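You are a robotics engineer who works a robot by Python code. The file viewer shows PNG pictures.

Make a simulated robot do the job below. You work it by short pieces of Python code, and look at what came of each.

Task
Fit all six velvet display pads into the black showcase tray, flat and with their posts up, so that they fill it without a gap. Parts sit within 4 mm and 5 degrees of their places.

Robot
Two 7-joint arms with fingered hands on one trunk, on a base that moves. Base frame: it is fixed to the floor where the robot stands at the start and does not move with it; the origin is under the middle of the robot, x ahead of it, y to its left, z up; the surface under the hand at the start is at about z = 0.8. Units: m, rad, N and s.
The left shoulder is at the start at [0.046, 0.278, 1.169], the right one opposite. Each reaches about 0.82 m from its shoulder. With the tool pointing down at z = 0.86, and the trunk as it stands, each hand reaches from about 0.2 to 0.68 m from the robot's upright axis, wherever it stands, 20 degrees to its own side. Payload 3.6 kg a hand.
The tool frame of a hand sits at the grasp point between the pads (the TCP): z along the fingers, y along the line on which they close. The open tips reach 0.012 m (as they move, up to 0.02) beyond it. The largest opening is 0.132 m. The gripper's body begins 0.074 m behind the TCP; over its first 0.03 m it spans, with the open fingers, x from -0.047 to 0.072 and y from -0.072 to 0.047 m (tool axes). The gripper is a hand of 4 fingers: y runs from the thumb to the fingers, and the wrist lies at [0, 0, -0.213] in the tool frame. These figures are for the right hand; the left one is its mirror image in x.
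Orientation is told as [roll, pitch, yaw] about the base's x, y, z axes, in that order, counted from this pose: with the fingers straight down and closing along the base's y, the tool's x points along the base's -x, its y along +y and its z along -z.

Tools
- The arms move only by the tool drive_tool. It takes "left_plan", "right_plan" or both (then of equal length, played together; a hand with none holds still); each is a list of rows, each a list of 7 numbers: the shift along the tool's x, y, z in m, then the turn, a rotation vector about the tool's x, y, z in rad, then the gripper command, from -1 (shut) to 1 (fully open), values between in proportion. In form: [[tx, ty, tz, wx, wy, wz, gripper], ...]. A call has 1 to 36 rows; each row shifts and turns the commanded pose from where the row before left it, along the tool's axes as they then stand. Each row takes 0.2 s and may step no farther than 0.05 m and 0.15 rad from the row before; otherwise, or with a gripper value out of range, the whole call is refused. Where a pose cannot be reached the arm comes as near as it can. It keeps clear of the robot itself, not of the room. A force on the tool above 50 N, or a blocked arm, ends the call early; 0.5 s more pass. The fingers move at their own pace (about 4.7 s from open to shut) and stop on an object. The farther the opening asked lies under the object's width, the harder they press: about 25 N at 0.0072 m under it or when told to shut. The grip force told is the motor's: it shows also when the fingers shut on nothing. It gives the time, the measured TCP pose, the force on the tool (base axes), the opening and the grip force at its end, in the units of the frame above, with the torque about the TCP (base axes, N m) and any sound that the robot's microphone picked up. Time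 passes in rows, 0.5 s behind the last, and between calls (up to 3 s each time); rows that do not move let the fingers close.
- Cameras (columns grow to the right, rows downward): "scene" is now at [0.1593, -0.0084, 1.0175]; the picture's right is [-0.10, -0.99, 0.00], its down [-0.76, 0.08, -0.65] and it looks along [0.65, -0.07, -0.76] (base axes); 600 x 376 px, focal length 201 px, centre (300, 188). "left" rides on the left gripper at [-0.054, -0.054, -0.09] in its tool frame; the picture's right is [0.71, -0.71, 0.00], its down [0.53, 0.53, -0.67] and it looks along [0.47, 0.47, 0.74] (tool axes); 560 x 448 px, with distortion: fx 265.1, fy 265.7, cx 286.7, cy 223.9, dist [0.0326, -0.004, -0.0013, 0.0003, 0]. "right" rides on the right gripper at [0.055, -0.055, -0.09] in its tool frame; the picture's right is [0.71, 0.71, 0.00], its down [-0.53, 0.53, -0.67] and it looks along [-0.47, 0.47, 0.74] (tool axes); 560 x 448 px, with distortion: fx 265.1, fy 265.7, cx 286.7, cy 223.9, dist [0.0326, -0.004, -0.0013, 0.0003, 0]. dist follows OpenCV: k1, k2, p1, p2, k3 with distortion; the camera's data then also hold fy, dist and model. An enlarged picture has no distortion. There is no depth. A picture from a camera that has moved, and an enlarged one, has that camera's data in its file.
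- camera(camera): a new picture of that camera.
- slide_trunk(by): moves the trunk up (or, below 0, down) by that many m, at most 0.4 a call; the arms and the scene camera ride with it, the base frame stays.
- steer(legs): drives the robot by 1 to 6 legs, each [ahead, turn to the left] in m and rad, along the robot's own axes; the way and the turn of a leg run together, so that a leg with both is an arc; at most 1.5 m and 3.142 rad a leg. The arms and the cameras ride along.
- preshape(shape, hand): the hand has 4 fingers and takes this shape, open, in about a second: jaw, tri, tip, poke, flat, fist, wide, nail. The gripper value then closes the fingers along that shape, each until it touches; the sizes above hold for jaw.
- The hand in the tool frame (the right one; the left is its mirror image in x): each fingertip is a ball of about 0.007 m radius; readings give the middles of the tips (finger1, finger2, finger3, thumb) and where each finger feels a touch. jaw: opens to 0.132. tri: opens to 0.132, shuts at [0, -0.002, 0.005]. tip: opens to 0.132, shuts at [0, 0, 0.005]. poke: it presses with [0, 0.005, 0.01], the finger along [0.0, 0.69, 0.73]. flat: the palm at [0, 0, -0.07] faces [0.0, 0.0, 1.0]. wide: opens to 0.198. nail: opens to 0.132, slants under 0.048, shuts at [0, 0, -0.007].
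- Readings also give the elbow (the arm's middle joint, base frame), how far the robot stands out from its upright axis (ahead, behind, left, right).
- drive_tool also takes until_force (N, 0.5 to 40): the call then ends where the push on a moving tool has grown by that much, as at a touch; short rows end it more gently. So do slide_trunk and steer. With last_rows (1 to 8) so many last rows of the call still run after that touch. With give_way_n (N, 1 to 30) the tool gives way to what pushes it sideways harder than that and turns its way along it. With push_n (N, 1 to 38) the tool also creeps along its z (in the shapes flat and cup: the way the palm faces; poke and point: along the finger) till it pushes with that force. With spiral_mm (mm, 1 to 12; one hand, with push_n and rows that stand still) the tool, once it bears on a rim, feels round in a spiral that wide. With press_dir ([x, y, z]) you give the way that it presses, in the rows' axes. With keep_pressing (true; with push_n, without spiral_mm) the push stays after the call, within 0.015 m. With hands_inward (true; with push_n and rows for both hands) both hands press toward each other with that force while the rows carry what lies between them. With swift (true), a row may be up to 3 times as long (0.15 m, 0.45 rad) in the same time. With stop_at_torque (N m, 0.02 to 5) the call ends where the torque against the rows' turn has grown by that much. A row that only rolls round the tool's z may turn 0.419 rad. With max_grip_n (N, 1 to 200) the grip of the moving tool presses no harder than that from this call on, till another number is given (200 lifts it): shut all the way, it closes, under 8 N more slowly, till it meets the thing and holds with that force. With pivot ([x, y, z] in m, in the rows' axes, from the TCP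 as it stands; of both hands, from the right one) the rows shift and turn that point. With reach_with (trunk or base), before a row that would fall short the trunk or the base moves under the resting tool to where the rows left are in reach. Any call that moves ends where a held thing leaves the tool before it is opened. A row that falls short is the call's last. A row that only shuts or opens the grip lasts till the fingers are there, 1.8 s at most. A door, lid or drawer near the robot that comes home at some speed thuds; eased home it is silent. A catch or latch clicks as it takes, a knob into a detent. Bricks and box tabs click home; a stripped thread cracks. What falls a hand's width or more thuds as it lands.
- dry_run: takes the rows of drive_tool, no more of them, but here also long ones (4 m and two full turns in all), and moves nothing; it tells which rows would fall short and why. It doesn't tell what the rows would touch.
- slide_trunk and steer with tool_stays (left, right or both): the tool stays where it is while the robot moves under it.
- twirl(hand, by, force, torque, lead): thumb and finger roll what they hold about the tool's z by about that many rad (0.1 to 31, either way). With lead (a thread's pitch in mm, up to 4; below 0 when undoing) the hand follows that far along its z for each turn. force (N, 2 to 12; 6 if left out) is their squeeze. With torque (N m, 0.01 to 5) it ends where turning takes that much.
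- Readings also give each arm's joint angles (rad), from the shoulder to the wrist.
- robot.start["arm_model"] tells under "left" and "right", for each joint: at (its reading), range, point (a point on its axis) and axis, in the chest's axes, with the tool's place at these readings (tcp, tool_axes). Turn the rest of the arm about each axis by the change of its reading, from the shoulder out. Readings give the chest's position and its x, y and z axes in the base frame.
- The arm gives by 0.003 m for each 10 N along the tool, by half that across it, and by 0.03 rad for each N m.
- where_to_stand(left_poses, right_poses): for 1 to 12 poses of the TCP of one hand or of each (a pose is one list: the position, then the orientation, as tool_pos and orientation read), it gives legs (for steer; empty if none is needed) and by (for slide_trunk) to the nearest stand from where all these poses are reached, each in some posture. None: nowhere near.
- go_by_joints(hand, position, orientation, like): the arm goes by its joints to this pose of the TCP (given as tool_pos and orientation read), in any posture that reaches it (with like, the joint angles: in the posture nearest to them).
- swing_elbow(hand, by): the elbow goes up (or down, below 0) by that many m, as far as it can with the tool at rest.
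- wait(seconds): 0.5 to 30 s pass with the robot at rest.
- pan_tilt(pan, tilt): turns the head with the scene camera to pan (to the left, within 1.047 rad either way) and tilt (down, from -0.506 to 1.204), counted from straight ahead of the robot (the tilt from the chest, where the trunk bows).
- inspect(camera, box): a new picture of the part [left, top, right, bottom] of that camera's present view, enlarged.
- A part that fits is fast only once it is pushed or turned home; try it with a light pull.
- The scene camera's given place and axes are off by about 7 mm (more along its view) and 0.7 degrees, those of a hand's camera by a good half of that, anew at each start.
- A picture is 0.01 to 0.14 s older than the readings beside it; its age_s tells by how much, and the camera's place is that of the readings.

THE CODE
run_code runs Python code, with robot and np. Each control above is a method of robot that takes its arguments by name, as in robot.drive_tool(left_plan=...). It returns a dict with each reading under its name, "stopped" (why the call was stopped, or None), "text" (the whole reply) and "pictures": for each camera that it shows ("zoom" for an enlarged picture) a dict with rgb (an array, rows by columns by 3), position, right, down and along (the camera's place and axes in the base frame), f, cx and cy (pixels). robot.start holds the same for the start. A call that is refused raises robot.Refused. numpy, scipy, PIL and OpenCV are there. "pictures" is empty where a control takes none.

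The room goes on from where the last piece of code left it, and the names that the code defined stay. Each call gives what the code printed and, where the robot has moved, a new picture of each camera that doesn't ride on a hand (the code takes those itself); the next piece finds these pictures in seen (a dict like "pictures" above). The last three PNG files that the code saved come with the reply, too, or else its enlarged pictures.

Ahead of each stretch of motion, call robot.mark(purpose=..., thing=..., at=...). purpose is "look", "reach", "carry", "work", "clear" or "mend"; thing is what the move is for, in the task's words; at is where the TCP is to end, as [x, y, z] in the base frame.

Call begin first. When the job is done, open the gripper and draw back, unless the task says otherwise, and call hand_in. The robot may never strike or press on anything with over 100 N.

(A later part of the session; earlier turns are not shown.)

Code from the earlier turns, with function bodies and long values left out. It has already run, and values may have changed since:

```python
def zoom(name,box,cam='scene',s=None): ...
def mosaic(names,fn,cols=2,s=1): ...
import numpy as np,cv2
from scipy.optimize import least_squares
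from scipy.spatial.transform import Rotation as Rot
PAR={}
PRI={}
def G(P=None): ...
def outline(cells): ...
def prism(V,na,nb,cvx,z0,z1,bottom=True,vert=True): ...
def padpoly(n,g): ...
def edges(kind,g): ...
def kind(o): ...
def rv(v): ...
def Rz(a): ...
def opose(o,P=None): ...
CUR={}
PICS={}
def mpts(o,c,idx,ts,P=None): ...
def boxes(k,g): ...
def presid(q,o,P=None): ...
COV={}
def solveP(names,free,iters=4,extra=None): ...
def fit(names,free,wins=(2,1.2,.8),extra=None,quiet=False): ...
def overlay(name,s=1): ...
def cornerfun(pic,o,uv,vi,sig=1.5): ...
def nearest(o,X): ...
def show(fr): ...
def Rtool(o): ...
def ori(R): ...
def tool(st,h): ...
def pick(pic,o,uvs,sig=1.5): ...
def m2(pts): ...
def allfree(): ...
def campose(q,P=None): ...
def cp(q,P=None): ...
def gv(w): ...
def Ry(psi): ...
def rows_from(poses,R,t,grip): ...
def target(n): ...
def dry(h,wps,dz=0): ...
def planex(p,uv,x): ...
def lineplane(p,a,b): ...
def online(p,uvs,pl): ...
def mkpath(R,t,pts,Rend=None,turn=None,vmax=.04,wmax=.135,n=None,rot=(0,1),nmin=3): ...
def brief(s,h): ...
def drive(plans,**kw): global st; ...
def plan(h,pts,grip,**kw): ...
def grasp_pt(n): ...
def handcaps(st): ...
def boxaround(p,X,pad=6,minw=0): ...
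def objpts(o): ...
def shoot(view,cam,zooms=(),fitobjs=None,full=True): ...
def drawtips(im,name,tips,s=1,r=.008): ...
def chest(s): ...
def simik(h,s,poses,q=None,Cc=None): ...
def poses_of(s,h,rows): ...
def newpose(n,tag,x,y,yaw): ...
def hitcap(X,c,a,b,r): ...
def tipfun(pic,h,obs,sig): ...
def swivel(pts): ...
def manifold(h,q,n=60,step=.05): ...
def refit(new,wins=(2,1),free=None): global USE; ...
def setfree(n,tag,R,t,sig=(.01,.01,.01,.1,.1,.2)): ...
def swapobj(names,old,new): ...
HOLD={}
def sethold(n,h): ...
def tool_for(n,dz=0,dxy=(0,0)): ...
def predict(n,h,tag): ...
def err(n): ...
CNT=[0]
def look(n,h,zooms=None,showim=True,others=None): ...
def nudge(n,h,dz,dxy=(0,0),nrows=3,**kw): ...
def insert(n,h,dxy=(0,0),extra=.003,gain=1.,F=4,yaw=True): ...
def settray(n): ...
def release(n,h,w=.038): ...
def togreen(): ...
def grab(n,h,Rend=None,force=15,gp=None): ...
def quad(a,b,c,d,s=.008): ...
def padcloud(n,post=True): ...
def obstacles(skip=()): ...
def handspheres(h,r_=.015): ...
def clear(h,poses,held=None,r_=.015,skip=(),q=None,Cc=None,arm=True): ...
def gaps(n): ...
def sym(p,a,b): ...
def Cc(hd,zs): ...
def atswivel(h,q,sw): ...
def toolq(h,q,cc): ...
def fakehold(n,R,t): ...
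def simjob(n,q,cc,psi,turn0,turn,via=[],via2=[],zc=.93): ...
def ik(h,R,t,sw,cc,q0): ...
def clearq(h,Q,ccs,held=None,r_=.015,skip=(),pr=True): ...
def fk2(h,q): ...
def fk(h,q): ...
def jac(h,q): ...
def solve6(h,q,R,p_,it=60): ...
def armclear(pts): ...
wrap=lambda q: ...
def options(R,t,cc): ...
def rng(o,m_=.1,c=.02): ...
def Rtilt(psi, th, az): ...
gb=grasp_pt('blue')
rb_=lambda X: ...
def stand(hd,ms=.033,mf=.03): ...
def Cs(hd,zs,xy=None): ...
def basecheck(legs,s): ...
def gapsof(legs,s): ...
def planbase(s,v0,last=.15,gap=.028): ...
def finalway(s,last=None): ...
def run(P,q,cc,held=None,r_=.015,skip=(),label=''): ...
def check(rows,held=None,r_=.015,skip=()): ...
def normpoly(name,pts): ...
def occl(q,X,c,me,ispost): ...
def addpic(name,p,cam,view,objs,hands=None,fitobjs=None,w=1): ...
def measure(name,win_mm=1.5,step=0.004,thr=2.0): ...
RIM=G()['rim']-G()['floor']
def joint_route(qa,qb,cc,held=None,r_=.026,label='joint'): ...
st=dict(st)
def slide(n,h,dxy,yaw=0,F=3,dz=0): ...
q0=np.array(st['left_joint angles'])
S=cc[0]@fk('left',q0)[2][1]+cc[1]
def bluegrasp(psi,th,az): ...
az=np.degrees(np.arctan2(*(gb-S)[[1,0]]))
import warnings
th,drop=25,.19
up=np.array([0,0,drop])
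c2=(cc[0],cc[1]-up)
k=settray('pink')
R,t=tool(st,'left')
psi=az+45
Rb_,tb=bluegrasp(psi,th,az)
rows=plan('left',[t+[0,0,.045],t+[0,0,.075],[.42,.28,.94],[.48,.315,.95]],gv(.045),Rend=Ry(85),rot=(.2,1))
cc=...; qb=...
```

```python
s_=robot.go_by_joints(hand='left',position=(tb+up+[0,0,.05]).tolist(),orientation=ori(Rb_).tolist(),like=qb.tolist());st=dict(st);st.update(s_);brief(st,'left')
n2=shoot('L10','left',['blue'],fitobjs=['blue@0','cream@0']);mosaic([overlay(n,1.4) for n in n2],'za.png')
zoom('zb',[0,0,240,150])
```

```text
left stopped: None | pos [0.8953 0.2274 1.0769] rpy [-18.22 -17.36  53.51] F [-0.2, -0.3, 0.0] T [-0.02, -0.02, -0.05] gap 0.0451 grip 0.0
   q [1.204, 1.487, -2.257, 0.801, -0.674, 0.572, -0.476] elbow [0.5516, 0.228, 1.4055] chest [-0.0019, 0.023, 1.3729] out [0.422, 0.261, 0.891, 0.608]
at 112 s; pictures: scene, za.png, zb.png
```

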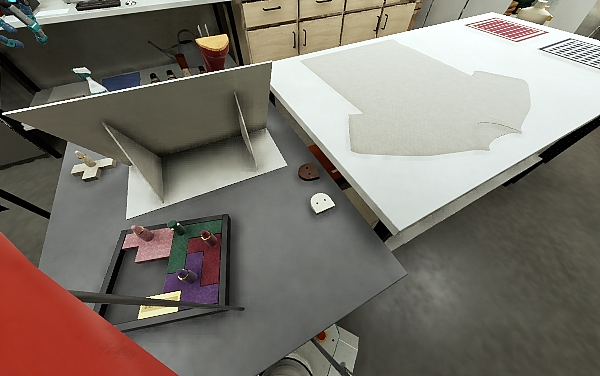

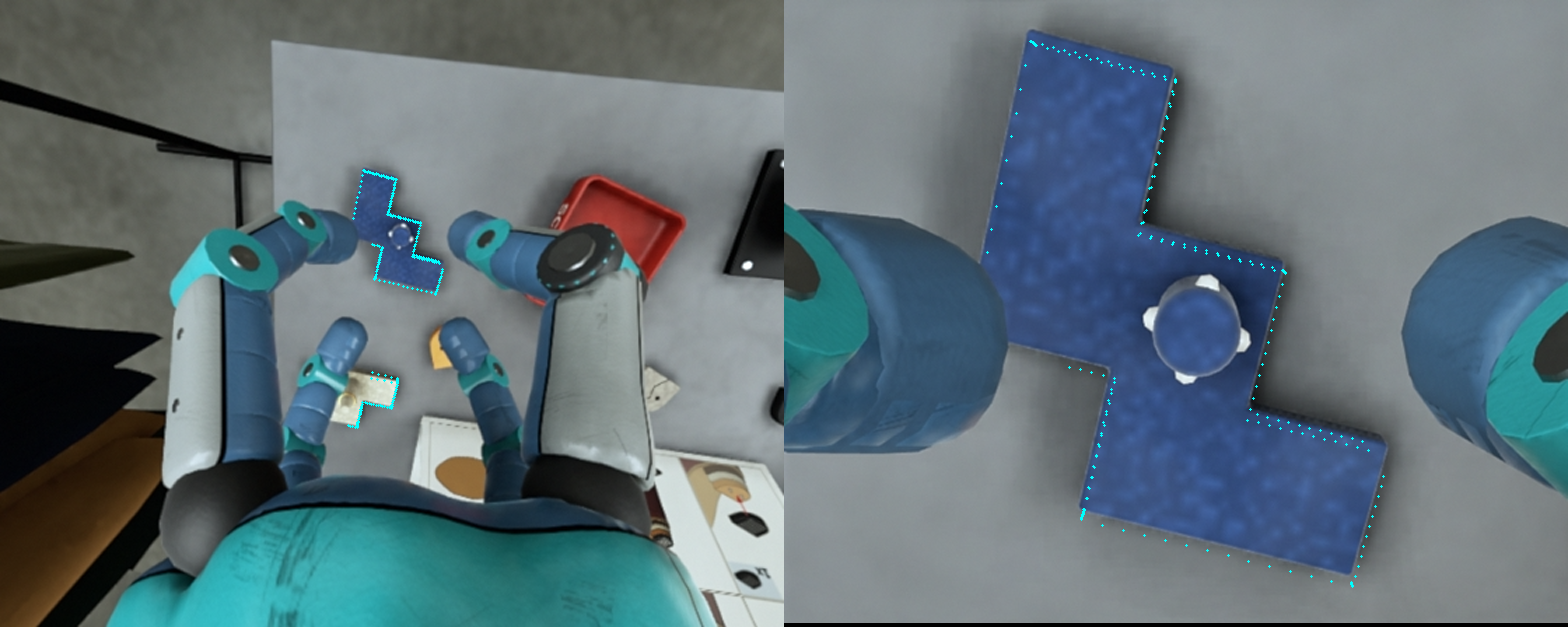

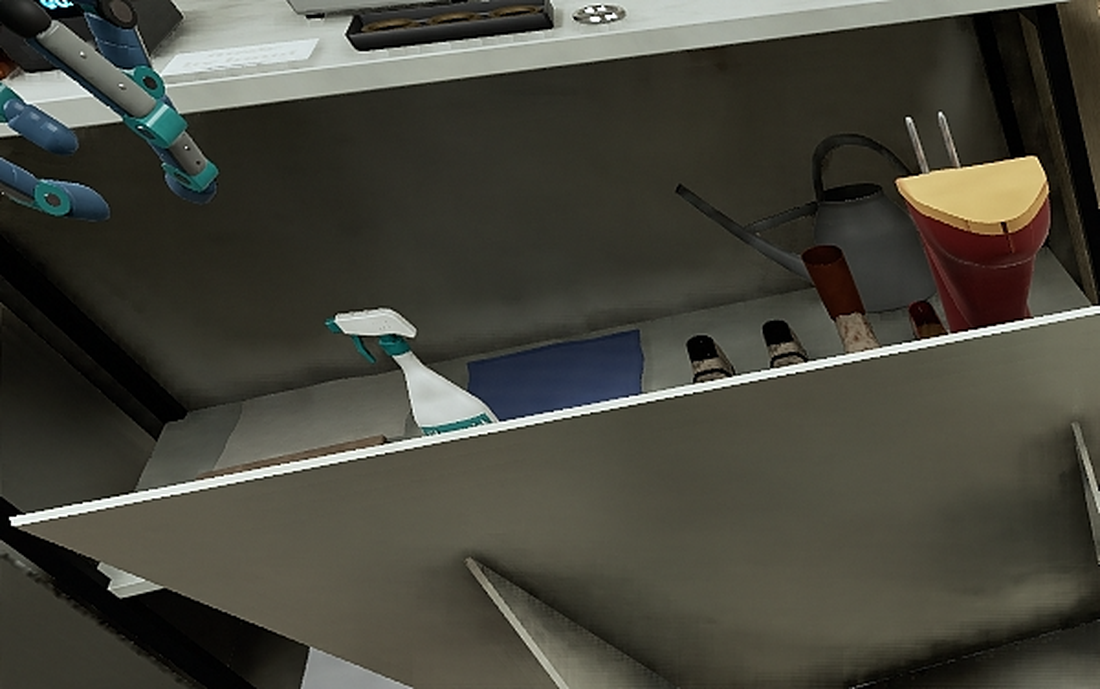

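```python
refit(n2,wins=(3.5,2,1));show(['blue@0','cream@0'])
s_=robot.slide_trunk(by=-0.185);st=dict(st);st.update(s_);brief(st,'left');print(st['chest axes'],st['right_tool_pos'])
n2=shoot('L11','left',['blue'],fitobjs=['blue@0']);mosaic([overlay(n,1.4) for n in n2],'za.png')
```

```text
L10 {'blue@0': (71, 0.2), 'cream@0': (44, 0.28)} [ 0.0001  0.0011 -0.     -0.001  -0.0001  0.0017]
L10_0 {'blue@0': (71, 0.07)} [ 0.0001  0.0011 -0.     -0.001  -0.0001  0.0017]
blue@0 [ 0.8982  0.229  -0.     -0.      0.     -0.1502] +- [0.6 0.5 0.  0.  0.  1.6]
cream@0 [ 0.7233  0.2692 -0.      0.     -0.     -0.1328] +- [0.4 0.4 0.  0.  0.  1.3]
left stopped: None | pos [0.8955 0.2283 0.8912] rpy [-18.22 -17.36  53.51] F [-0.2, 0.2, 0.4] T [-0.01, -0.03, -0.04] gap 0.0451 grip 0.1
   q [0.88, 1.555, -1.607, 0.829, -1.129, 0.684, -0.311] elbow [0.5442, 0.2578, 1.2028] chest [0.0003, 0.0207, 1.1882] out [0.422, 0.261, 0.891, 0.607]
[[0.5911, -0.8064, -0.0174], [0.8066, 0.5912, -0.0001], [0.0104, -0.014, 0.9998]] [-0.0461, -0.3786, 0.8953]
at 114 s; pictures: scene, za.png
```

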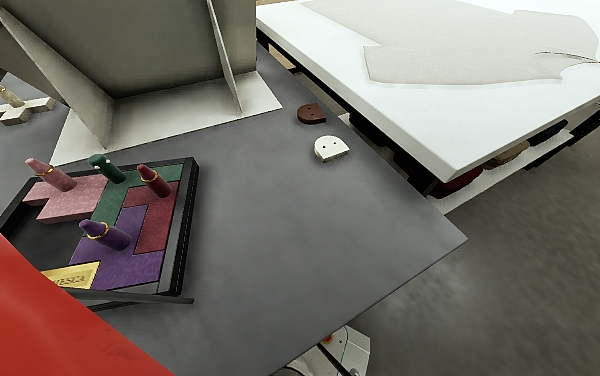

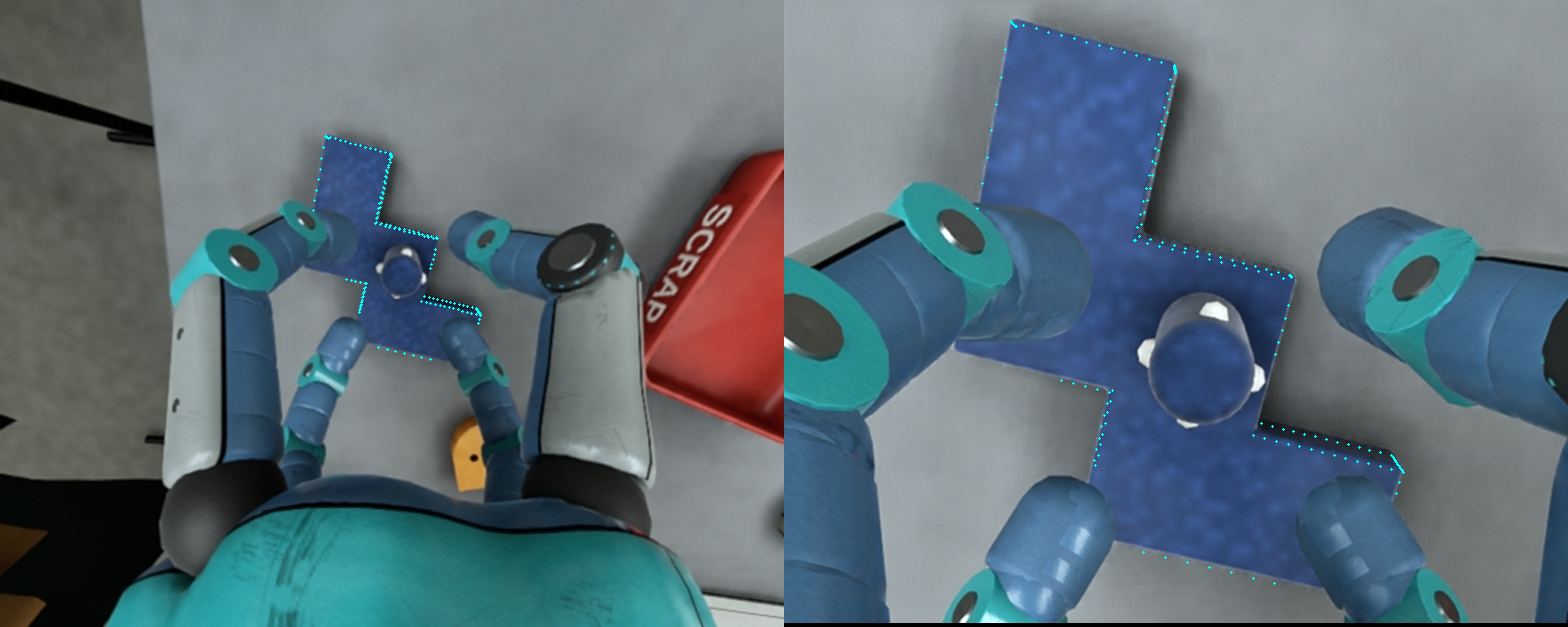

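```python
refit(n2);Rb_,tb=bluegrasp(psi,th,az);print(tb)
rows=plan('left',[tb+[0,0,.025],tb],gv(.04),Rend=Rb_,vmax=.015)
o=simik('left',st,poses_of(st,'left',rows));sg=min(armclear(x[1])[0] for x in o);print(sg,o[-1][1][3])
if check(rows,r_=.027,skip=['blue']) and sg>.028:
    robot.mark(purpose='reach',thing='blue velvet display pad',at=tb.tolist())
    drive({'left':rows})
    n2=shoot('L12','left',['blue'],fitobjs=['blue@0']);refit(n2);mosaic([overlay(n,1.4) for n in n2],'za.png')
    R,t=tool(st,'left');Rc,tc=campose(PICS['L12']);print(t-tb,PICS['L12']['R']@PAR['v_L12'][:3])
    print((np.array(st['left_fingertips'])@R.T+t-opose('blue@0')[1]-[0,0,G()['h']])*1000)
```

```text
L11 {'blue@0': (48, 0.07)} [-0.0001  0.0007 -0.0009 -0.0007  0.0001  0.0001]
L11_0 {'blue@0': (48, 0.07)} [-0.0001  0.0007 -0.0009 -0.0007  0.0001  0.0001]
[0.8962 0.2288 0.8365]
0.04018862297950761 [0.5474 0.2385 1.1565]
 6 sign 0.040 rack 0.144 mg [1.92 1.03 0.96 0.62 1.74 1.33 2.6 ] err 0.000 dq 0.04 sw 43 q [ 0.77  1.4  -1.57  0.65 -1.03  0.63 -0.4 ] {}
every row is in reach
left stopped: None | pos [0.896  0.2282 0.8346] rpy [-18.28 -17.3   53.92] F [-0.5, 0.8, 0.5] T [0.0, -0.01, 0.0] gap 0.0394 grip 0.1
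   q [0.768, 1.412, -1.571, 0.668, -1.045, 0.628, -0.38] elbow [0.5429, 0.2364, 1.1599] chest [0.0004, 0.0205, 1.1881] out [0.42, 0.261, 0.89, 0.607]
L12 {'blue@0': (39, 0.06)} [-0.0003  0.0002  0.0004  0.0001 -0.0001  0.0002]
L12_0 {'blue@0': (38, 0.07)} [-0.0003  0.0002  0.0004  0.0001 -0.0001  0.0002]
[-0.0002 -0.0006 -0.0019] [-0.0003  0.0003 -0.0003]
[[ 14.6805  19.0036  26.3705]
 [-18.9397  16.4584  10.1289]
 [-14.8943 -20.2303  10.2407]
 [ 18.02   -16.5533  25.217 ]]
at 116 s; pictures: scene, za.png
```

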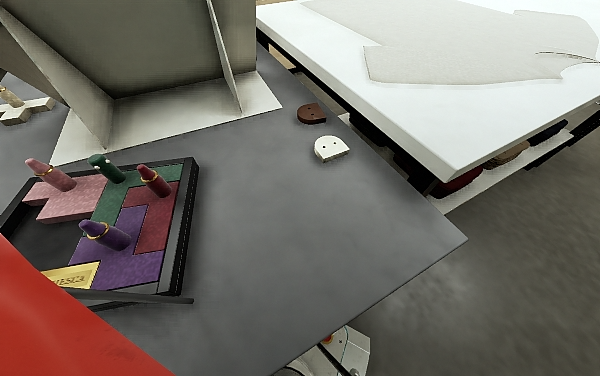

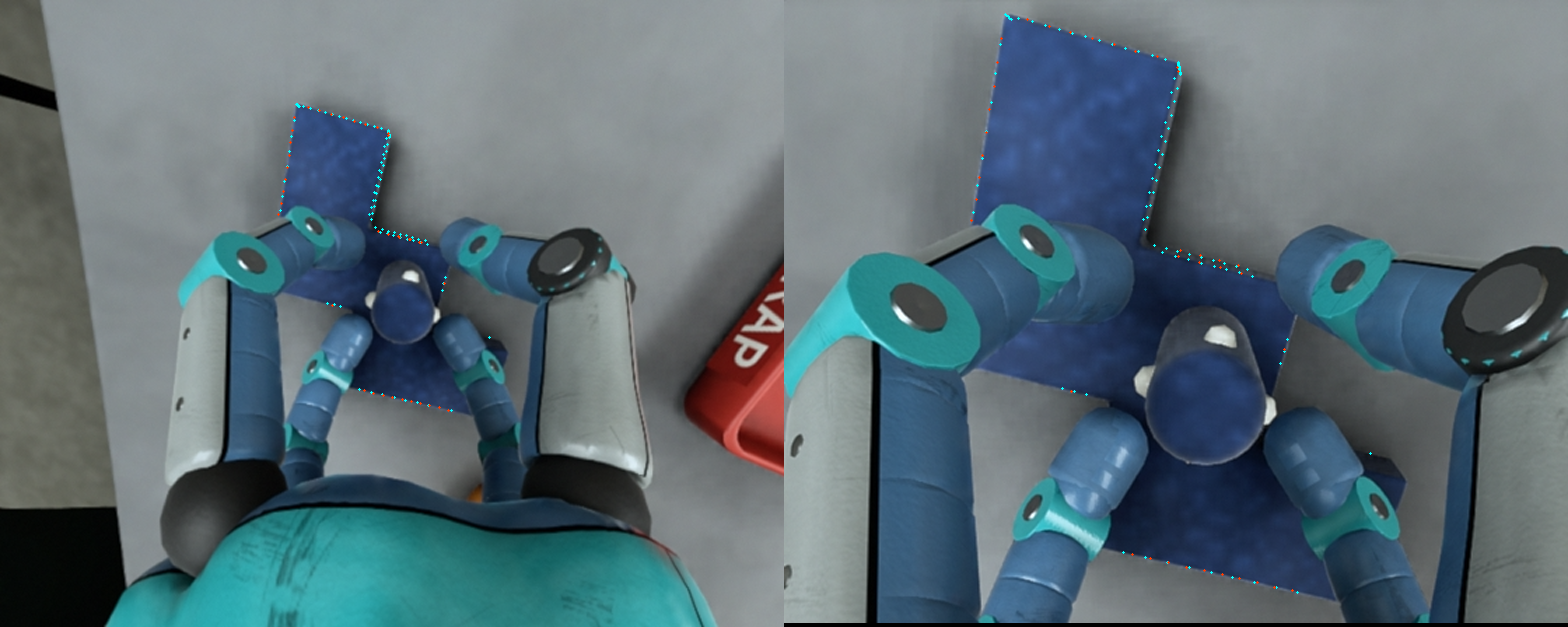

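```python
drive({'left':[[0,0,0,0,0,0,-1]]*2},max_grip_n=18);print(st['left_fingertips'],st.get('left_touch'))
def inhand(n,tag,first=False):
    if first:k=setfree(n,tag,*opose(CUR[n]))
    else:k=predict(n,'left',tag)
    CNT[0]+=1;b='H%d'%(CNT[0]+10);n2=shoot(b,'left',[n],fitobjs=[k]);fit(n2,[k],wins=(4,2.5,1.5,1));print(PAR[k][:3],np.degrees(PAR[k][3:]),(COV[k]*1000).round(1));sethold(n,'left')
    mosaic([overlay(x,1.4) for x in n2],'za.png')
inhand('blue','g',True);print(PAR['blue@0'])
```

```text
left stopped: None | pos [0.8959 0.2279 0.8364] rpy [-18.05 -17.25  53.86] F [-0.6, 0.1, 1.5] T [-0.04, 0.12, 0.0] gap 0.014 grip 18.3
   q [0.768, 1.414, -1.569, 0.668, -1.045, 0.634, -0.382] elbow [0.548, 0.2401, 1.1574] chest [0.0002, 0.0206, 1.1881] out [0.409, 0.261, 0.889, 0.608]
[[-0.0134, -0.0002, 0.0046], [0.0005, 0.0153, 0.0042], [0.0122, -0.0004, 0.0038], [0.0, -0.0117, 0.0048]] [[-0.0102, 0.0006, 0.0022], [-0.0005, 0.0122, 0.0058], [0.0099, 0.0005, 0.0056], [0.0003, -0.0068, 0.0039]]
H30 {'blue@g': (31, 0.06)}
H30_0 {'blue@g': (33, 0.04)}
[0.8977 0.2309 0.0024] [-0.3115 -1.6535 -8.7878] [ 0.1  0.3  0.5 17.2 11.2  4.7]
in hand [0.0071 0.011  0.0328] axis [-0.2843 -0.2717 -0.9194] yaw -118.89
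[ 0.8983  0.229  -0.     -0.      0.     -0.1501]
at 118 s; pictures: scene, za.png
```

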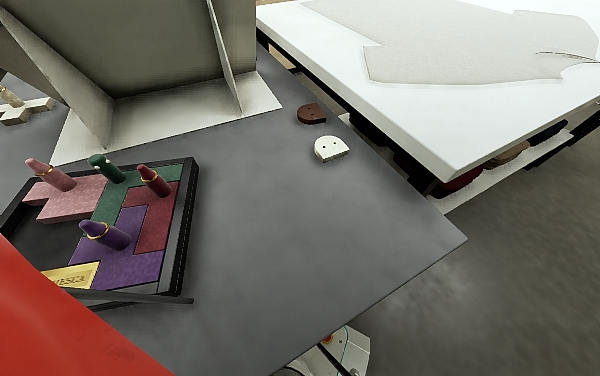

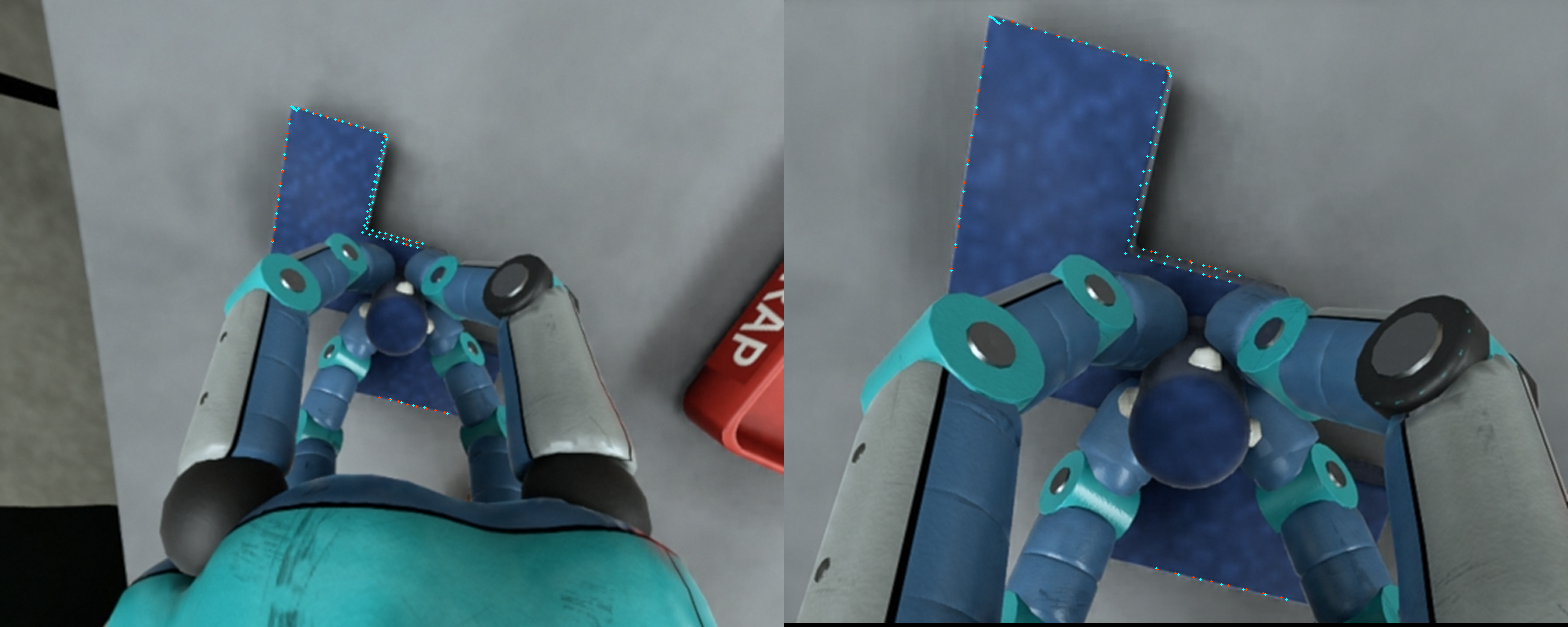

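```python
robot.mark(purpose='carry',thing='blue velvet display pad',at=tool_for('blue')[1].tolist())
R,t=tool(st,'left');drive({'left':plan('left',[t+[0,0,.022]],-1,turn=0)});print(st['left_fingertips'],st.get('left_touch'))
inhand('blue','g2')
```

```text
left stopped: None | pos [0.895  0.2283 0.8585] rpy [-18.11 -17.3   53.97] F [-0.3, 0.9, -0.7] T [-0.05, 0.0, 0.01] gap 0.014 grip 18.3
   q [0.812, 1.478, -1.587, 0.747, -1.087, 0.649, -0.337] elbow [0.5461, 0.2494, 1.1741] chest [0.0004, 0.0207, 1.1881] out [0.409, 0.261, 0.89, 0.607]
[[-0.0124, -0.0001, 0.0039], [0.0005, 0.0153, 0.0042], [0.0122, -0.0004, 0.0038], [0.0005, -0.0097, 0.0054]] [[-0.0082, 0.001, 0.0027], [0.0001, 0.0123, 0.0051], [0.0091, 0.0007, 0.0041], [0.0, -0.0073, 0.0041]]
H31 {'blue@g2': (26, 0.07)}
H31_0 {'blue@g2': (27, 0.05)}
[0.8966 0.2343 0.0162] [-0.6542 -2.8865 -8.1042] [ 0.3  0.7  1.9 27.3 39.5 12. ]
in hand [0.0074 0.0156 0.0405] axis [-0.2776 -0.2531 -0.9268] yaw -119.67
at 119 s; pictures: scene, za.png
```

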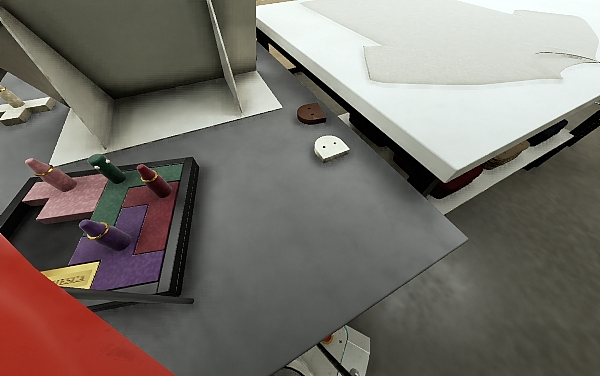

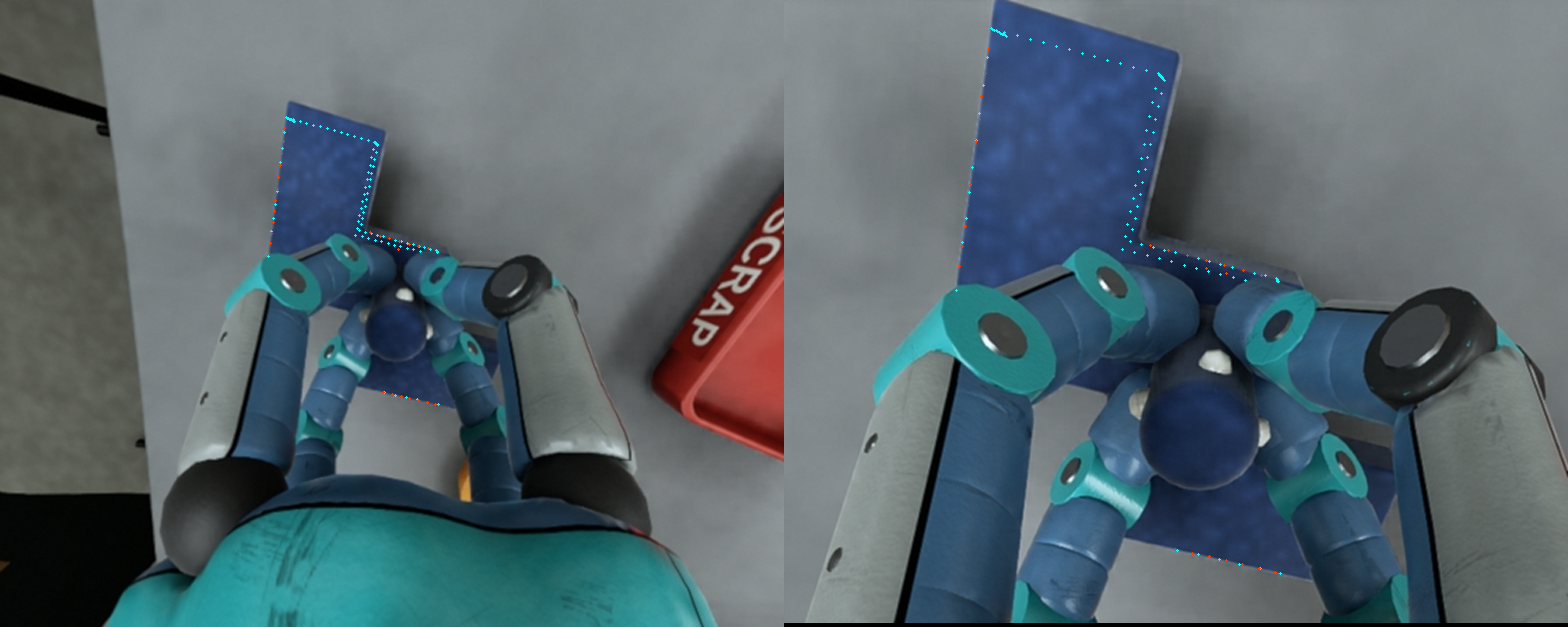

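```python
def multistart(n,names,tilts=(0,2,4,6,8,10,13,16,20,25),views=()):
    k=CUR[n];R,t=tool(st,'left');Rh,th_=HOLD0;axis=np.cross(Rh[:,2],[0,0,-1]);axis/=np.linalg.norm(axis);gc=np.array([0,.001,.0045]);best=None
    for a in tilts:
        D=rv(axis*np.radians(a));setfree(n,k.split('@')[1],R@D@Rh,t+R@(gc+D@(th_-gc)),sig=(.003,.003,.003,.05,.05,.05))
        fit(names,[k]+list(views),wins=(2,1.2,.8),quiet=True)
        sc=sum((np.exp(-.5*(presid(PICS[x],k)/PICS[x]['meas'][k][:,7]/.25)**2)).sum() for x in names if k in PICS[x]['meas'])
        if best is None or sc>best[0]:best=(sc,PAR[k].copy(),a)
    PAR[k][:]=best[1];PRI[k][0][:]=best[1];fit(names,[k]+list(views),wins=(1,.8),quiet=True);print('start',best[2],'score',best[0],np.degrees(PAR[k][3:]),(COV[k]*1000).round(1));sethold(n,'left')
    print('lean in hand',np.degrees(np.arccos(-HOLD[n][0][2,2])))
sL=PICS['L12']['st'];R,t=tool(sL,'left');Ro,to=opose('blue@0');HOLD0=(R.T@Ro,R.T@(to-t)+[-.0005,.001,0])
multistart('blue',['H31','H31_0']);mosaic([overlay(x,1.4) for x in['H31','H31_0']],'za.png')
```

```text
start 8 score 78.96134719823036 [-0.0273 -5.8001 -9.2163] [ 0.1  0.2  0.3 19.6  7.4  3.7]
in hand [0.0054 0.0093 0.0346] axis [-0.2395 -0.2227 -0.945 ] yaw -118.79
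lean in hand 19.09009914251005
at 119 s; pictures: za.png
```

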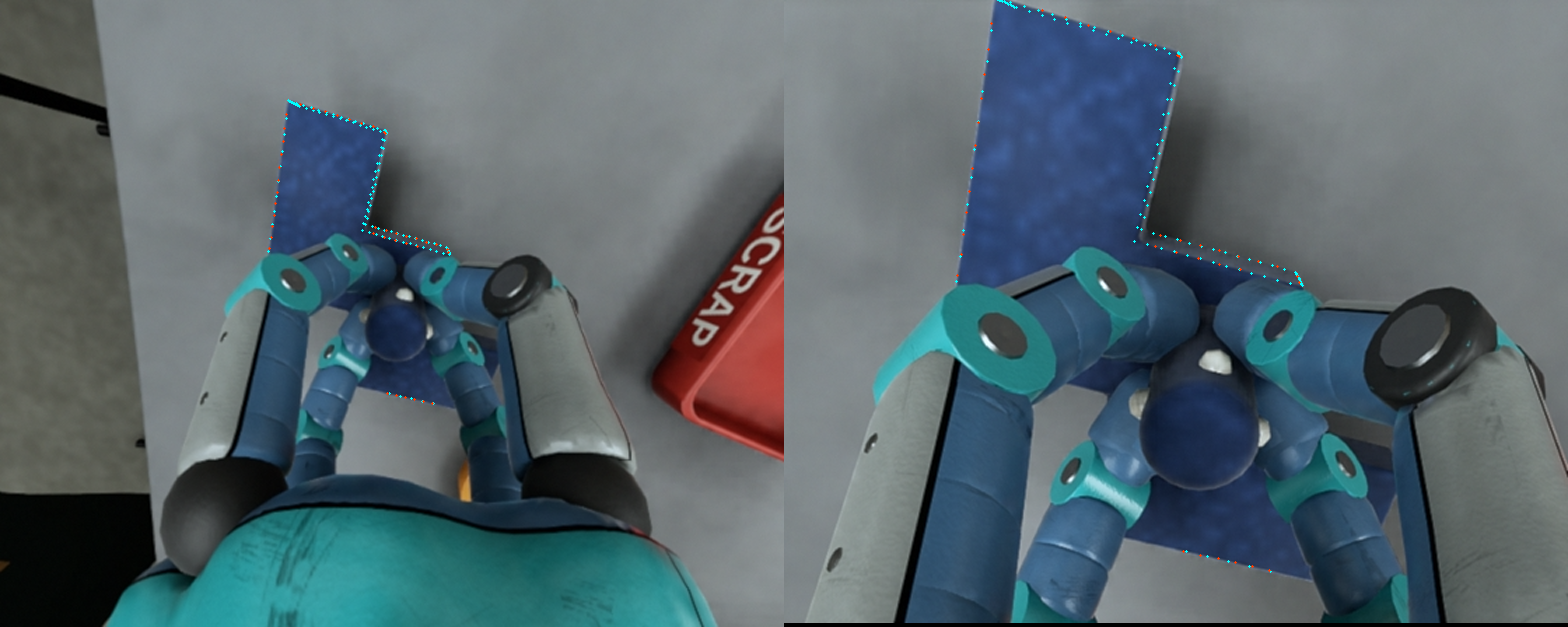

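```python
s_=robot.slide_trunk(by=0.19);st=dict(st);st.update(s_);brief(st,'left')
k=predict('blue','left','g3');n2=shoot('H40','left',[(160,40,400,320)],fitobjs=[k]);multistart('blue',n2);mosaic([overlay(x,1.4) for x in n2],'za.png')
q0=np.array(st['left_joint angles']);cc=chest(st);R,t=tool(st,'left');Rg,tg=tool_for('blue',RIM+.008)
for via,rot in (([[.7,.33,1.0],[.45,.33,.95],[tg[0],tg[1],.94]],(.3,.85)),([[.7,.33,.97],[.47,.32,.94],[.40,.2,.94],[tg[0],tg[1],.935]],(.55,.9)),([[.7,.33,.97],[.47,.32,.94],[.40,.2,.94],[tg[0],tg[1],.935]],(.0,.6)),([[.7,.33,1.05],[.47,.31,.96],[.42,.18,.94],[tg[0],tg[1],.935]],(.6,.92))):
    P=mkpath(R,t,via+[tg+[0,0,.03],tg],Rend=Rg,turn=81,rot=rot,vmax=.03);run(P,q0,cc,'blue',label='rows')
    o=simik('left',st,P);print(np.array([np.r_[x[0],swivel(x[1]),armclear(x[1])[1],p[1]] for x,p in zip(o,P)])[::4].round(2))
```

```text
left stopped: None | pos [0.8943 0.2286 1.0477] rpy [-18.11 -17.3   53.97] F [-0.3, 0.5, -0.9] T [0.0, 0.02, -0.01] gap 0.014 grip 17.8
   q [0.67, 1.45, -1.297, 0.721, -1.281, 0.724, -0.307] elbow [0.5419, 0.2576, 1.353] chest [-0.0019, 0.025, 1.3761] out [0.409, 0.261, 0.89, 0.606]
start 2 score 82.04276564414272 [-0.0927 -5.9286 -9.2341] [ 0.1  0.2  0.3 18.9  7.4  3.5]
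in hand [0.0054 0.0085 0.0348] axis [-0.2391 -0.2203 -0.9457] yaw -118.79
lean in hand 18.972328985301896
rows 29 sign 0.086 rack 0.049 mg [1.29 0.64 1.01 0.07 0.   0.48 0.  ] err 0.000 dq 0.32 sw 90 q [ 0.13  1.06 -1.34  2.2  -2.57  1.44  2.99] {'pad-tray': 0.008, 'pad-pink': 0.009, 'pad-purple': 0.008, 'pad-green': 0.009}
[[ 0.65  1.49 -1.31  0.81 -1.3   0.69 -0.24 52.38  0.13  0.89  0.23  1.05]
 [ 0.49  1.77 -1.45  1.38 -1.57  0.4   0.24 35.72  0.07  0.79  0.28  1.02]
 [ 0.28  1.91 -1.49  1.78 -2.59  0.29  1.33 21.56  0.05  0.69  0.31  1.  ]
 [ 0.19  1.91 -1.54  2.07 -2.86  0.58  1.94 14.69  0.05  0.58  0.33  0.98]
 [ 0.17  1.81 -1.55  2.27 -2.76  0.86  2.32 14.75  0.05  0.49  0.32  0.96]
 [ 0.18  1.62 -1.5   2.4  -2.61  1.12  2.73 26.82  0.06  0.4   0.27  0.95]
 [ 0.21  1.29 -1.39  2.44 -2.5   1.44  3.   70.4   0.09  0.33  0.19  0.94]
 [ 0.13  1.06 -1.34  2.2  -2.57  1.44  2.99 90.16  0.11  0.31  0.16  0.87]]
rows 30 sign 0.092 rack -0.010 mg [0.52 0.71 1.07 0.11 0.   0.18 0.43] err 0.064 dq 0.33 sw 122 q [-0.35  0.8  -0.74  2.18 -2.77  1.68  2.53] {'pad-tray': 0.008, 'pad-pink': 0.009, 'pad-purple': 0.008, 'pad-green': 0.009}
[[  0.65   1.49  -1.31   0.81  -1.3    0.69  -0.25  52.36   0.13   0.89   0.23   1.04]
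 [  0.49   1.74  -1.46   1.36  -1.59   0.38   0.26  35.09   0.08   0.79   0.28   1.01]
 [  0.17   1.85  -1.41   1.73  -2.7    0.29   1.42  21.24   0.05   0.68   0.31   0.98]
 [ -0.33   1.83  -1.09   2.08  -2.86   0.62   1.94  10.76   0.04   0.57   0.32   0.95]
 [ -0.63   1.62  -0.75   2.3   -2.86   1.02   1.88  22.    -0.     0.47   0.29   0.94]
 [ -0.47   1.34  -0.65   2.38  -2.74   1.43   2.04  62.16  -0.01   0.42   0.24   0.94]
 [ -0.38   1.04  -0.59   2.39  -2.6    1.74   2.41  99.82   0.01   0.36   0.18   0.94]
 [ -0.35   0.82  -0.73   2.22  -2.76   1.71   2.54 122.11   0.03   0.31   0.16   0.88]]
rows 28 sign 0.042 rack 0.060 mg [1.31 0.77 0.97 0.09 0.3  0.52 0.  ] err 0.000 dq 0.22 sw 89 q [ 0.15  1.06 -1.36  2.2  -2.56  1.43  3.  ] {'pad-tray': 0.008, 'pad-pink': 0.009, 'pad-purple': 0.008, 'pad-green': 0.009}
[[ 0.66  1.49 -1.32  0.8  -1.31  0.7  -0.22 52.38  0.13  0.89  0.23  1.04]
 [ 0.58  1.69 -1.49  1.3  -1.64  0.58  0.57 39.14  0.09  0.8   0.27  1.01]
 [ 0.5   1.77 -1.55  1.6  -1.88  0.63  1.29 32.19  0.07  0.7   0.31  0.98]
 [ 0.41  1.8  -1.58  1.83 -2.    0.68  1.89 26.22  0.06  0.6   0.33  0.96]
 [ 0.33  1.77 -1.59  2.11 -2.22  0.75  2.51 23.12  0.06  0.49  0.31  0.94]
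 [ 0.37  1.56 -1.53  2.33 -2.37  1.1   2.85 40.99  0.08  0.41  0.22  0.94]
 [ 0.26  1.18 -1.41  2.41 -2.49  1.49  3.   82.94  0.11  0.31  0.17  0.93]]
rows 31 sign 0.096 rack 0.042 mg [1.29 0.53 0.53 0.08 0.   0.49 0.  ] err 0.092 dq 0.32 sw 90 q [ 0.14  1.06 -1.34  2.2  -2.57  1.44  2.99] {'pad-tray': 0.008, 'pad-pink': 0.009, 'pad-purple': 0.008, 'pad-green': 0.009}
[[ 0.65  1.5  -1.31  0.82 -1.3   0.69 -0.24 52.36  0.13  0.89  0.23  1.05]
 [ 0.5   1.84 -1.44  1.44 -1.56  0.42  0.23 36.25  0.07  0.79  0.28  1.05]
 [ 0.41  2.02 -1.6   1.87 -2.53  0.29  1.25 22.32  0.05  0.68  0.31  1.03]
 [ 0.58  2.   -2.01  2.2  -2.86  0.6   1.91 10.75  0.04  0.57  0.32  1.  ]
 [ 0.28  1.75 -1.81  2.43 -2.86  1.08  2.05  2.93  0.05  0.47  0.28  0.96]
 [ 0.31  1.51 -1.56  2.42 -2.79  1.32  2.28 38.85  0.08  0.43  0.21  0.95]
 [ 0.32  1.32 -1.42  2.4  -2.5   1.46  2.71 66.85  0.11  0.38  0.17  0.94]
 [ 0.15  1.11 -1.33  2.31 -2.54  1.5   3.   89.57  0.1   0.31  0.16  0.9 ]]
at 122 s; pictures: scene, za.png
```

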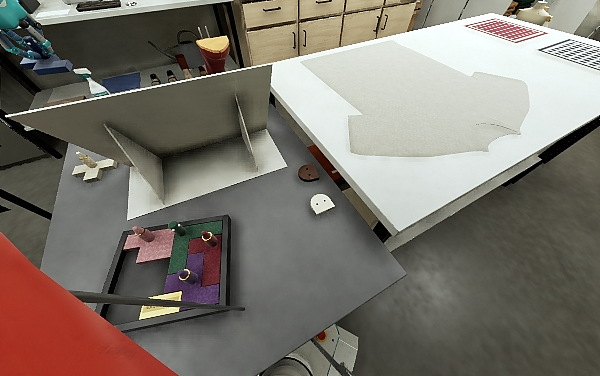

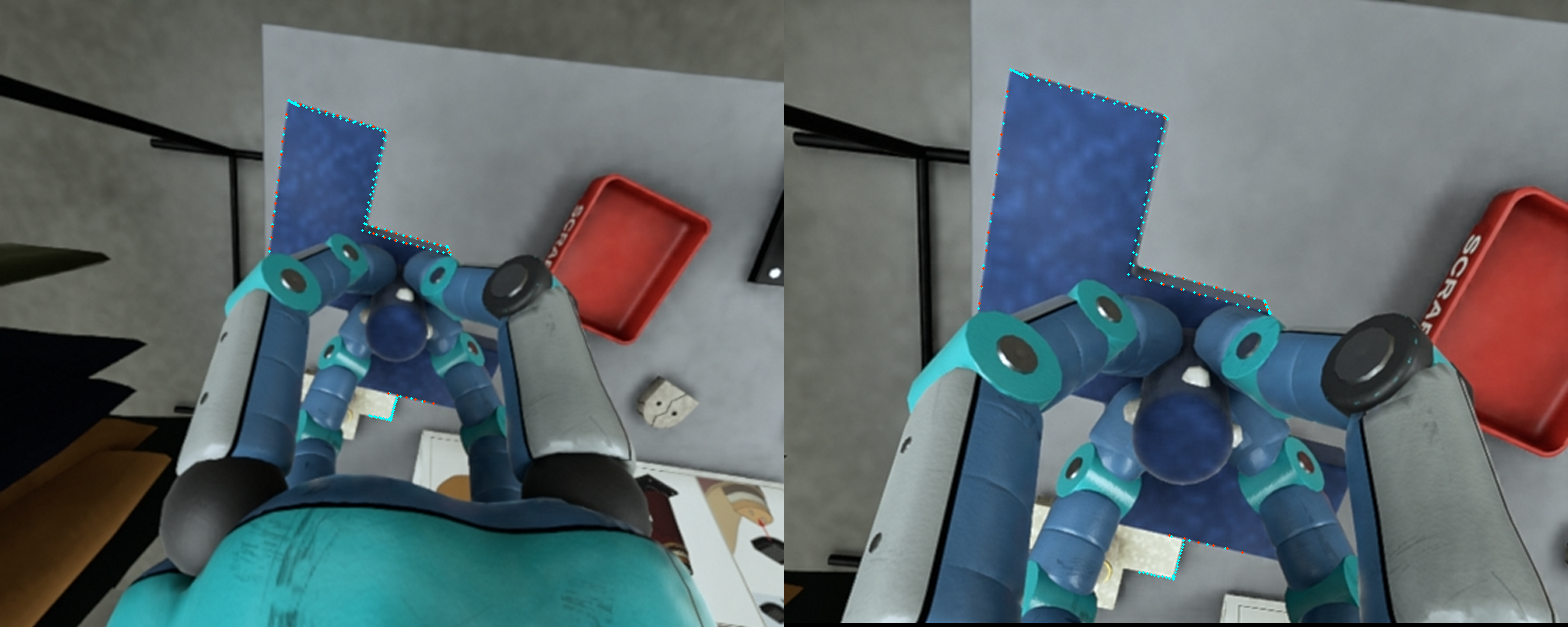

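```python
Rlev=Rz(-np.radians(81))@Rg
for mid,tn,s2 in(([.62,.33,.98],10,3),([.58,.33,.98],20,5),([.54,.33,.98],30,5),([.50,.33,.97],40,8),([.58,.33,.95],30,5)):
    print(mid,tn,s2)
    Rm=Rz(np.radians(tn))@Rlev;qm,e=ik('left',Rm,np.array(mid),s2,cc,[.5,1.8,-1.9,2.0,0.2,-.5,-1]);joint_route(q0,qm,cc,'blue',r_=.015,label=' back')
    run(mkpath(Rm,np.array(mid),[[.40,.31,.95],[tg[0],tg[1],.935],tg+[0,0,.03],tg],Rend=Rg,turn=81-tn,rot=(0,.65),vmax=.035),qm,cc,'blue',label='   carry')
```

```text
[0.62, 0.33, 0.98] 10 3
 back sign 0.106 rack 0.056 tilt 31 min [0.62  0.16  0.979] max [0.895 0.33  1.048] mid [0.816 0.172 1.031] q [ 1.23  1.91 -2.57  1.88  0.43 -0.34 -1.56] {}
   carry 18 sign 0.085 rack 0.054 mg [1.74 0.65 0.   0.07 2.22 0.82 1.49] err 0.001 dq 0.17 sw 54 q [ 0.78  0.97 -2.12  2.19  0.64 -1.11  0.33] {'pad-tray': 0.008, 'pad-pink': 0.009, 'pad-purple': 0.008, 'pad-green': 0.009}
[0.58, 0.33, 0.98] 20 5
 back sign 0.100 rack 0.035 tilt 33 min [0.58  0.23  0.982] max [0.895 0.331 1.048] mid [0.782 0.265 1.011] q [-1.15  2.   -0.21  1.99  0.41 -0.43 -1.19] {}
   carry 16 sign 0.092 rack -0.042 mg [0.   0.62 1.86 0.09 2.28 0.19 1.74] err 0.002 dq 0.14 sw 124 q [-0.37  0.78 -0.71  2.18  0.36 -1.7  -0.65] {'pad-tray': 0.008, 'pad-pink': 0.009, 'pad-purple': 0.008, 'pad-green': 0.009}
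[0.54, 0.33, 0.98] 30 5
 back sign 0.097 rack 0.035 tilt 33 min [0.54  0.23  0.981] max [0.895 0.331 1.048] mid [0.771 0.252 1.004] q [-1.15  2.   -0.23  2.11  0.4  -0.55 -1.  ] {'pad-sign': 0.048}
   carry 14 sign 0.098 rack -0.041 mg [0.   0.64 1.86 0.09 2.32 0.19 1.86] err 0.001 dq 0.15 sw 124 q [-0.37  0.78 -0.71  2.18  0.36 -1.7  -0.64] {'pad-tray': 0.008, 'pad-pink': 0.009, 'pad-purple': 0.008, 'pad-green': 0.009}
[0.5, 0.33, 0.97] 40 8
 back sign 0.056 rack 0.061 tilt 31 min [0.5   0.142 0.959] max [0.895 0.33  1.048] mid [0.764 0.154 0.987] q [ 1.04  1.87 -2.5   2.21  0.29 -0.68 -0.84] {'hand-sign': 0.028, 'pad-sign': 0.002}
   carry 13 sign 0.085 rack 0.064 mg [1.91 0.72 0.06 0.07 2.21 0.8  2.23] err 0.000 dq 0.17 sw 56 q [ 0.75  0.98 -2.09  2.19  0.64 -1.13  0.31] {'pad-tray': 0.008, 'pad-pink': 0.009, 'pad-purple': 0.008, 'pad-green': 0.009}
[0.58, 0.33, 0.95] 30 5
 back sign 0.063 rack 0.086 tilt 29 min [0.58  0.144 0.948] max [0.895 0.33  1.048] mid [0.79  0.153 0.99 ] q [ 1.13  1.76 -2.57  1.93  0.36 -0.47 -1.02] {'pad-sign': 0.02, 'pad-cream': 0.047}
   carry 15 sign 0.069 rack 0.083 mg [1.85 0.8  0.01 0.07 2.21 0.81 2.02] err 0.000 dq 0.15 sw 55 q [ 0.76  0.98 -2.1   2.19  0.64 -1.12  0.32] {'pad-tray': 0.008, 'pad-pink': 0.009, 'pad-purple': 0.008, 'pad-green': 0.009}
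at 122 s; pictures: none, as the robot has not moved
```

```python
def ikq1(R,t,q1,cc,seed):
    C,c=cc
    def f(x):
        p,Rq,_=fk('left',np.r_[q1,x]);return np.r_[(C@p+c-t)*10,Rot.from_matrix(C@Rq@R.T).as_rotvec()*3]
    r_=least_squares(f,seed[1:]);return np.r_[q1,r_.x],np.abs(r_.fun).max()
for mid,tn in(([.64,.33,.97],10),([.58,.33,.96],25),([.53,.33,.96],35)):
  for q1 in(.2,.5):
    print(mid,tn,q1)
    Rm=Rz(np.radians(tn))@Rlev;qm,e=ikq1(Rm,np.array(mid),q1,cc,[.5,1.8,-1.8,2.0,0.4,-.5,-1]);joint_route(q0,qm,cc,'blue',r_=.015,label=' back')
    run(mkpath(Rm,np.array(mid),[[.40,.31,.95],[tg[0],tg[1],.935],tg+[0,0,.03],tg],Rend=Rg,turn=81-tn,rot=(0,.6),vmax=.035),qm,cc,'blue',label='   carry')
```

```text
[0.64, 0.33, 0.97] 10 0.2
 back sign 0.104 rack 0.052 tilt 34 min [0.64  0.182 0.97 ] max [0.895 0.33  1.048] mid [0.807 0.19  1.006] q [ 0.2   1.88 -1.48  1.82  0.67 -0.32 -1.75] {}
   carry 18 sign 0.073 rack 0.050 mg [1.26 0.68 1.09 0.06 2.23 0.52 1.34] err 0.000 dq 0.17 sw 87 q [ 0.19  1.07 -1.41  2.2   0.59 -1.42 -0.11] {'pad-tray': 0.008, 'pad-pink': 0.009, 'pad-purple': 0.008, 'pad-green': 0.009}
[0.64, 0.33, 0.97] 10 0.5
 back sign 0.104 rack 0.056 tilt 33 min [0.64  0.173 0.97 ] max [0.895 0.33  1.048] mid [0.809 0.181 1.01 ] q [ 0.5   1.88 -1.8   1.81  0.62 -0.31 -1.71] {}
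   carry 18 sign 0.073 rack 0.054 mg [1.53 0.68 0.77 0.06 2.22 0.62 1.38] err 0.000 dq 0.16 sw 76 q [ 0.41  1.07 -1.67  2.2   0.62 -1.32  0.04] {'pad-tray': 0.008, 'pad-pink': 0.009, 'pad-purple': 0.008, 'pad-green': 0.009}
[0.58, 0.33, 0.96] 25 0.2
 back sign 0.073 rack 0.051 tilt 33 min [0.58  0.172 0.958] max [0.895 0.33  1.048] mid [0.786 0.179 0.99 ] q [ 0.2   1.87 -1.53  1.99  0.49 -0.51 -1.3 ] {'pad-sign': 0.028}
   carry 16 sign 0.078 rack 0.050 mg [1.29 0.7  1.04 0.06 2.22 0.53 1.75] err 0.000 dq 0.13 sw 85 q [ 0.23  1.07 -1.45  2.2   0.59 -1.4  -0.09] {'pad-tray': 0.008, 'pad-pink': 0.009, 'pad-purple': 0.008, 'pad-green': 0.009}
[0.58, 0.33, 0.96] 25 0.5
 back sign 0.073 rack 0.056 tilt 32 min [0.58  0.163 0.958] max [0.895 0.33  1.048] mid [0.788 0.171 0.993] q [ 0.5   1.87 -1.85  1.99  0.46 -0.5  -1.27] {'pad-sign': 0.027}
   carry 16 sign 0.078 rack 0.055 mg [1.57 0.7  0.72 0.06 2.21 0.63 1.79] err 0.000 dq 0.13 sw 74 q [ 0.44  1.07 -1.7   2.2   0.62 -1.3   0.06] {'pad-tray': 0.008, 'pad-pink': 0.009, 'pad-purple': 0.008, 'pad-green': 0.009}
[0.53, 0.33, 0.96] 35 0.2
 back sign 0.056 rack 0.050 tilt 33 min [0.53  0.164 0.951] max [0.895 0.33  1.048] mid [0.766 0.172 0.979] q [ 0.2   1.87 -1.58  2.13  0.41 -0.63 -1.04] {'hand-sign': 0.035, 'pad-sign': 0.006, 'pad-cream': 0.044}
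   carry 14 sign 0.085 rack 0.049 mg [1.32 0.7  0.98 0.06 2.22 0.54 2.01] err 0.000 dq 0.13 sw 84 q [ 0.25  1.07 -1.48  2.2   0.6  -1.39 -0.07] {'pad-tray': 0.008, 'pad-pink': 0.009, 'pad-purple': 0.008, 'pad-green': 0.009}
[0.53, 0.33, 0.96] 35 0.5
 back sign 0.056 rack 0.055 tilt 32 min [0.53  0.156 0.951] max [0.895 0.33  1.048] mid [0.768 0.164 0.981] q [ 0.5   1.87 -1.9   2.13  0.38 -0.63 -1.01] {'hand-sign': 0.034, 'pad-sign': 0.005, 'pad-cream': 0.045}
   carry 14 sign 0.084 rack 0.055 mg [1.59 0.71 0.66 0.06 2.21 0.64 2.04] err 0.000 dq 0.13 sw 73 q [ 0.46  1.07 -1.73  2.2   0.62 -1.29  0.08] {'pad-tray': 0.008, 'pad-pink': 0.009, 'pad-purple': 0.008, 'pad-green': 0.009}
at 122 s; pictures: none, as the robot has not moved
```

```python
mid=np.array([.64,.33,.97]);Rm=Rz(np.radians(10))@Rlev;qm,e=ikq1(Rm,mid,.4,cc,[.5,1.8,-1.8,2.0,0.4,-.5,-1])
s_=robot.go_by_joints(hand='left',position=mid.tolist(),orientation=ori(Rm).tolist(),like=qm.tolist());st=dict(st);st.update(s_);brief(st,'left')
rows=plan('left',[[.38,.32,.905],[tg[0],tg[1],.895],tg],-1,Rend=Rg,turn=71,rot=(0,.65),vmax=.035)
o=simik('left',st,poses_of(st,'left',rows));ac=np.array([armclear(x[1]) for x in o]).min()
if check(rows,'blue') and ac>.03 and st['stopped'] is None:
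    drive({'left':rows});nn=look('blue','left');gaps('blue')
```

```text
Traceback (most recent call last):
  File "code78", line 3, in <module>
    s_=robot.go_by_joints(hand='left',position=mid.tolist(),orientation=ori(Rm).tolist(),like=qm.tolist());st=dict(st);st.update(s_);brief(st,'left')
Refused: it found no way there; nothing moved
at 122 s; pictures: scene
```

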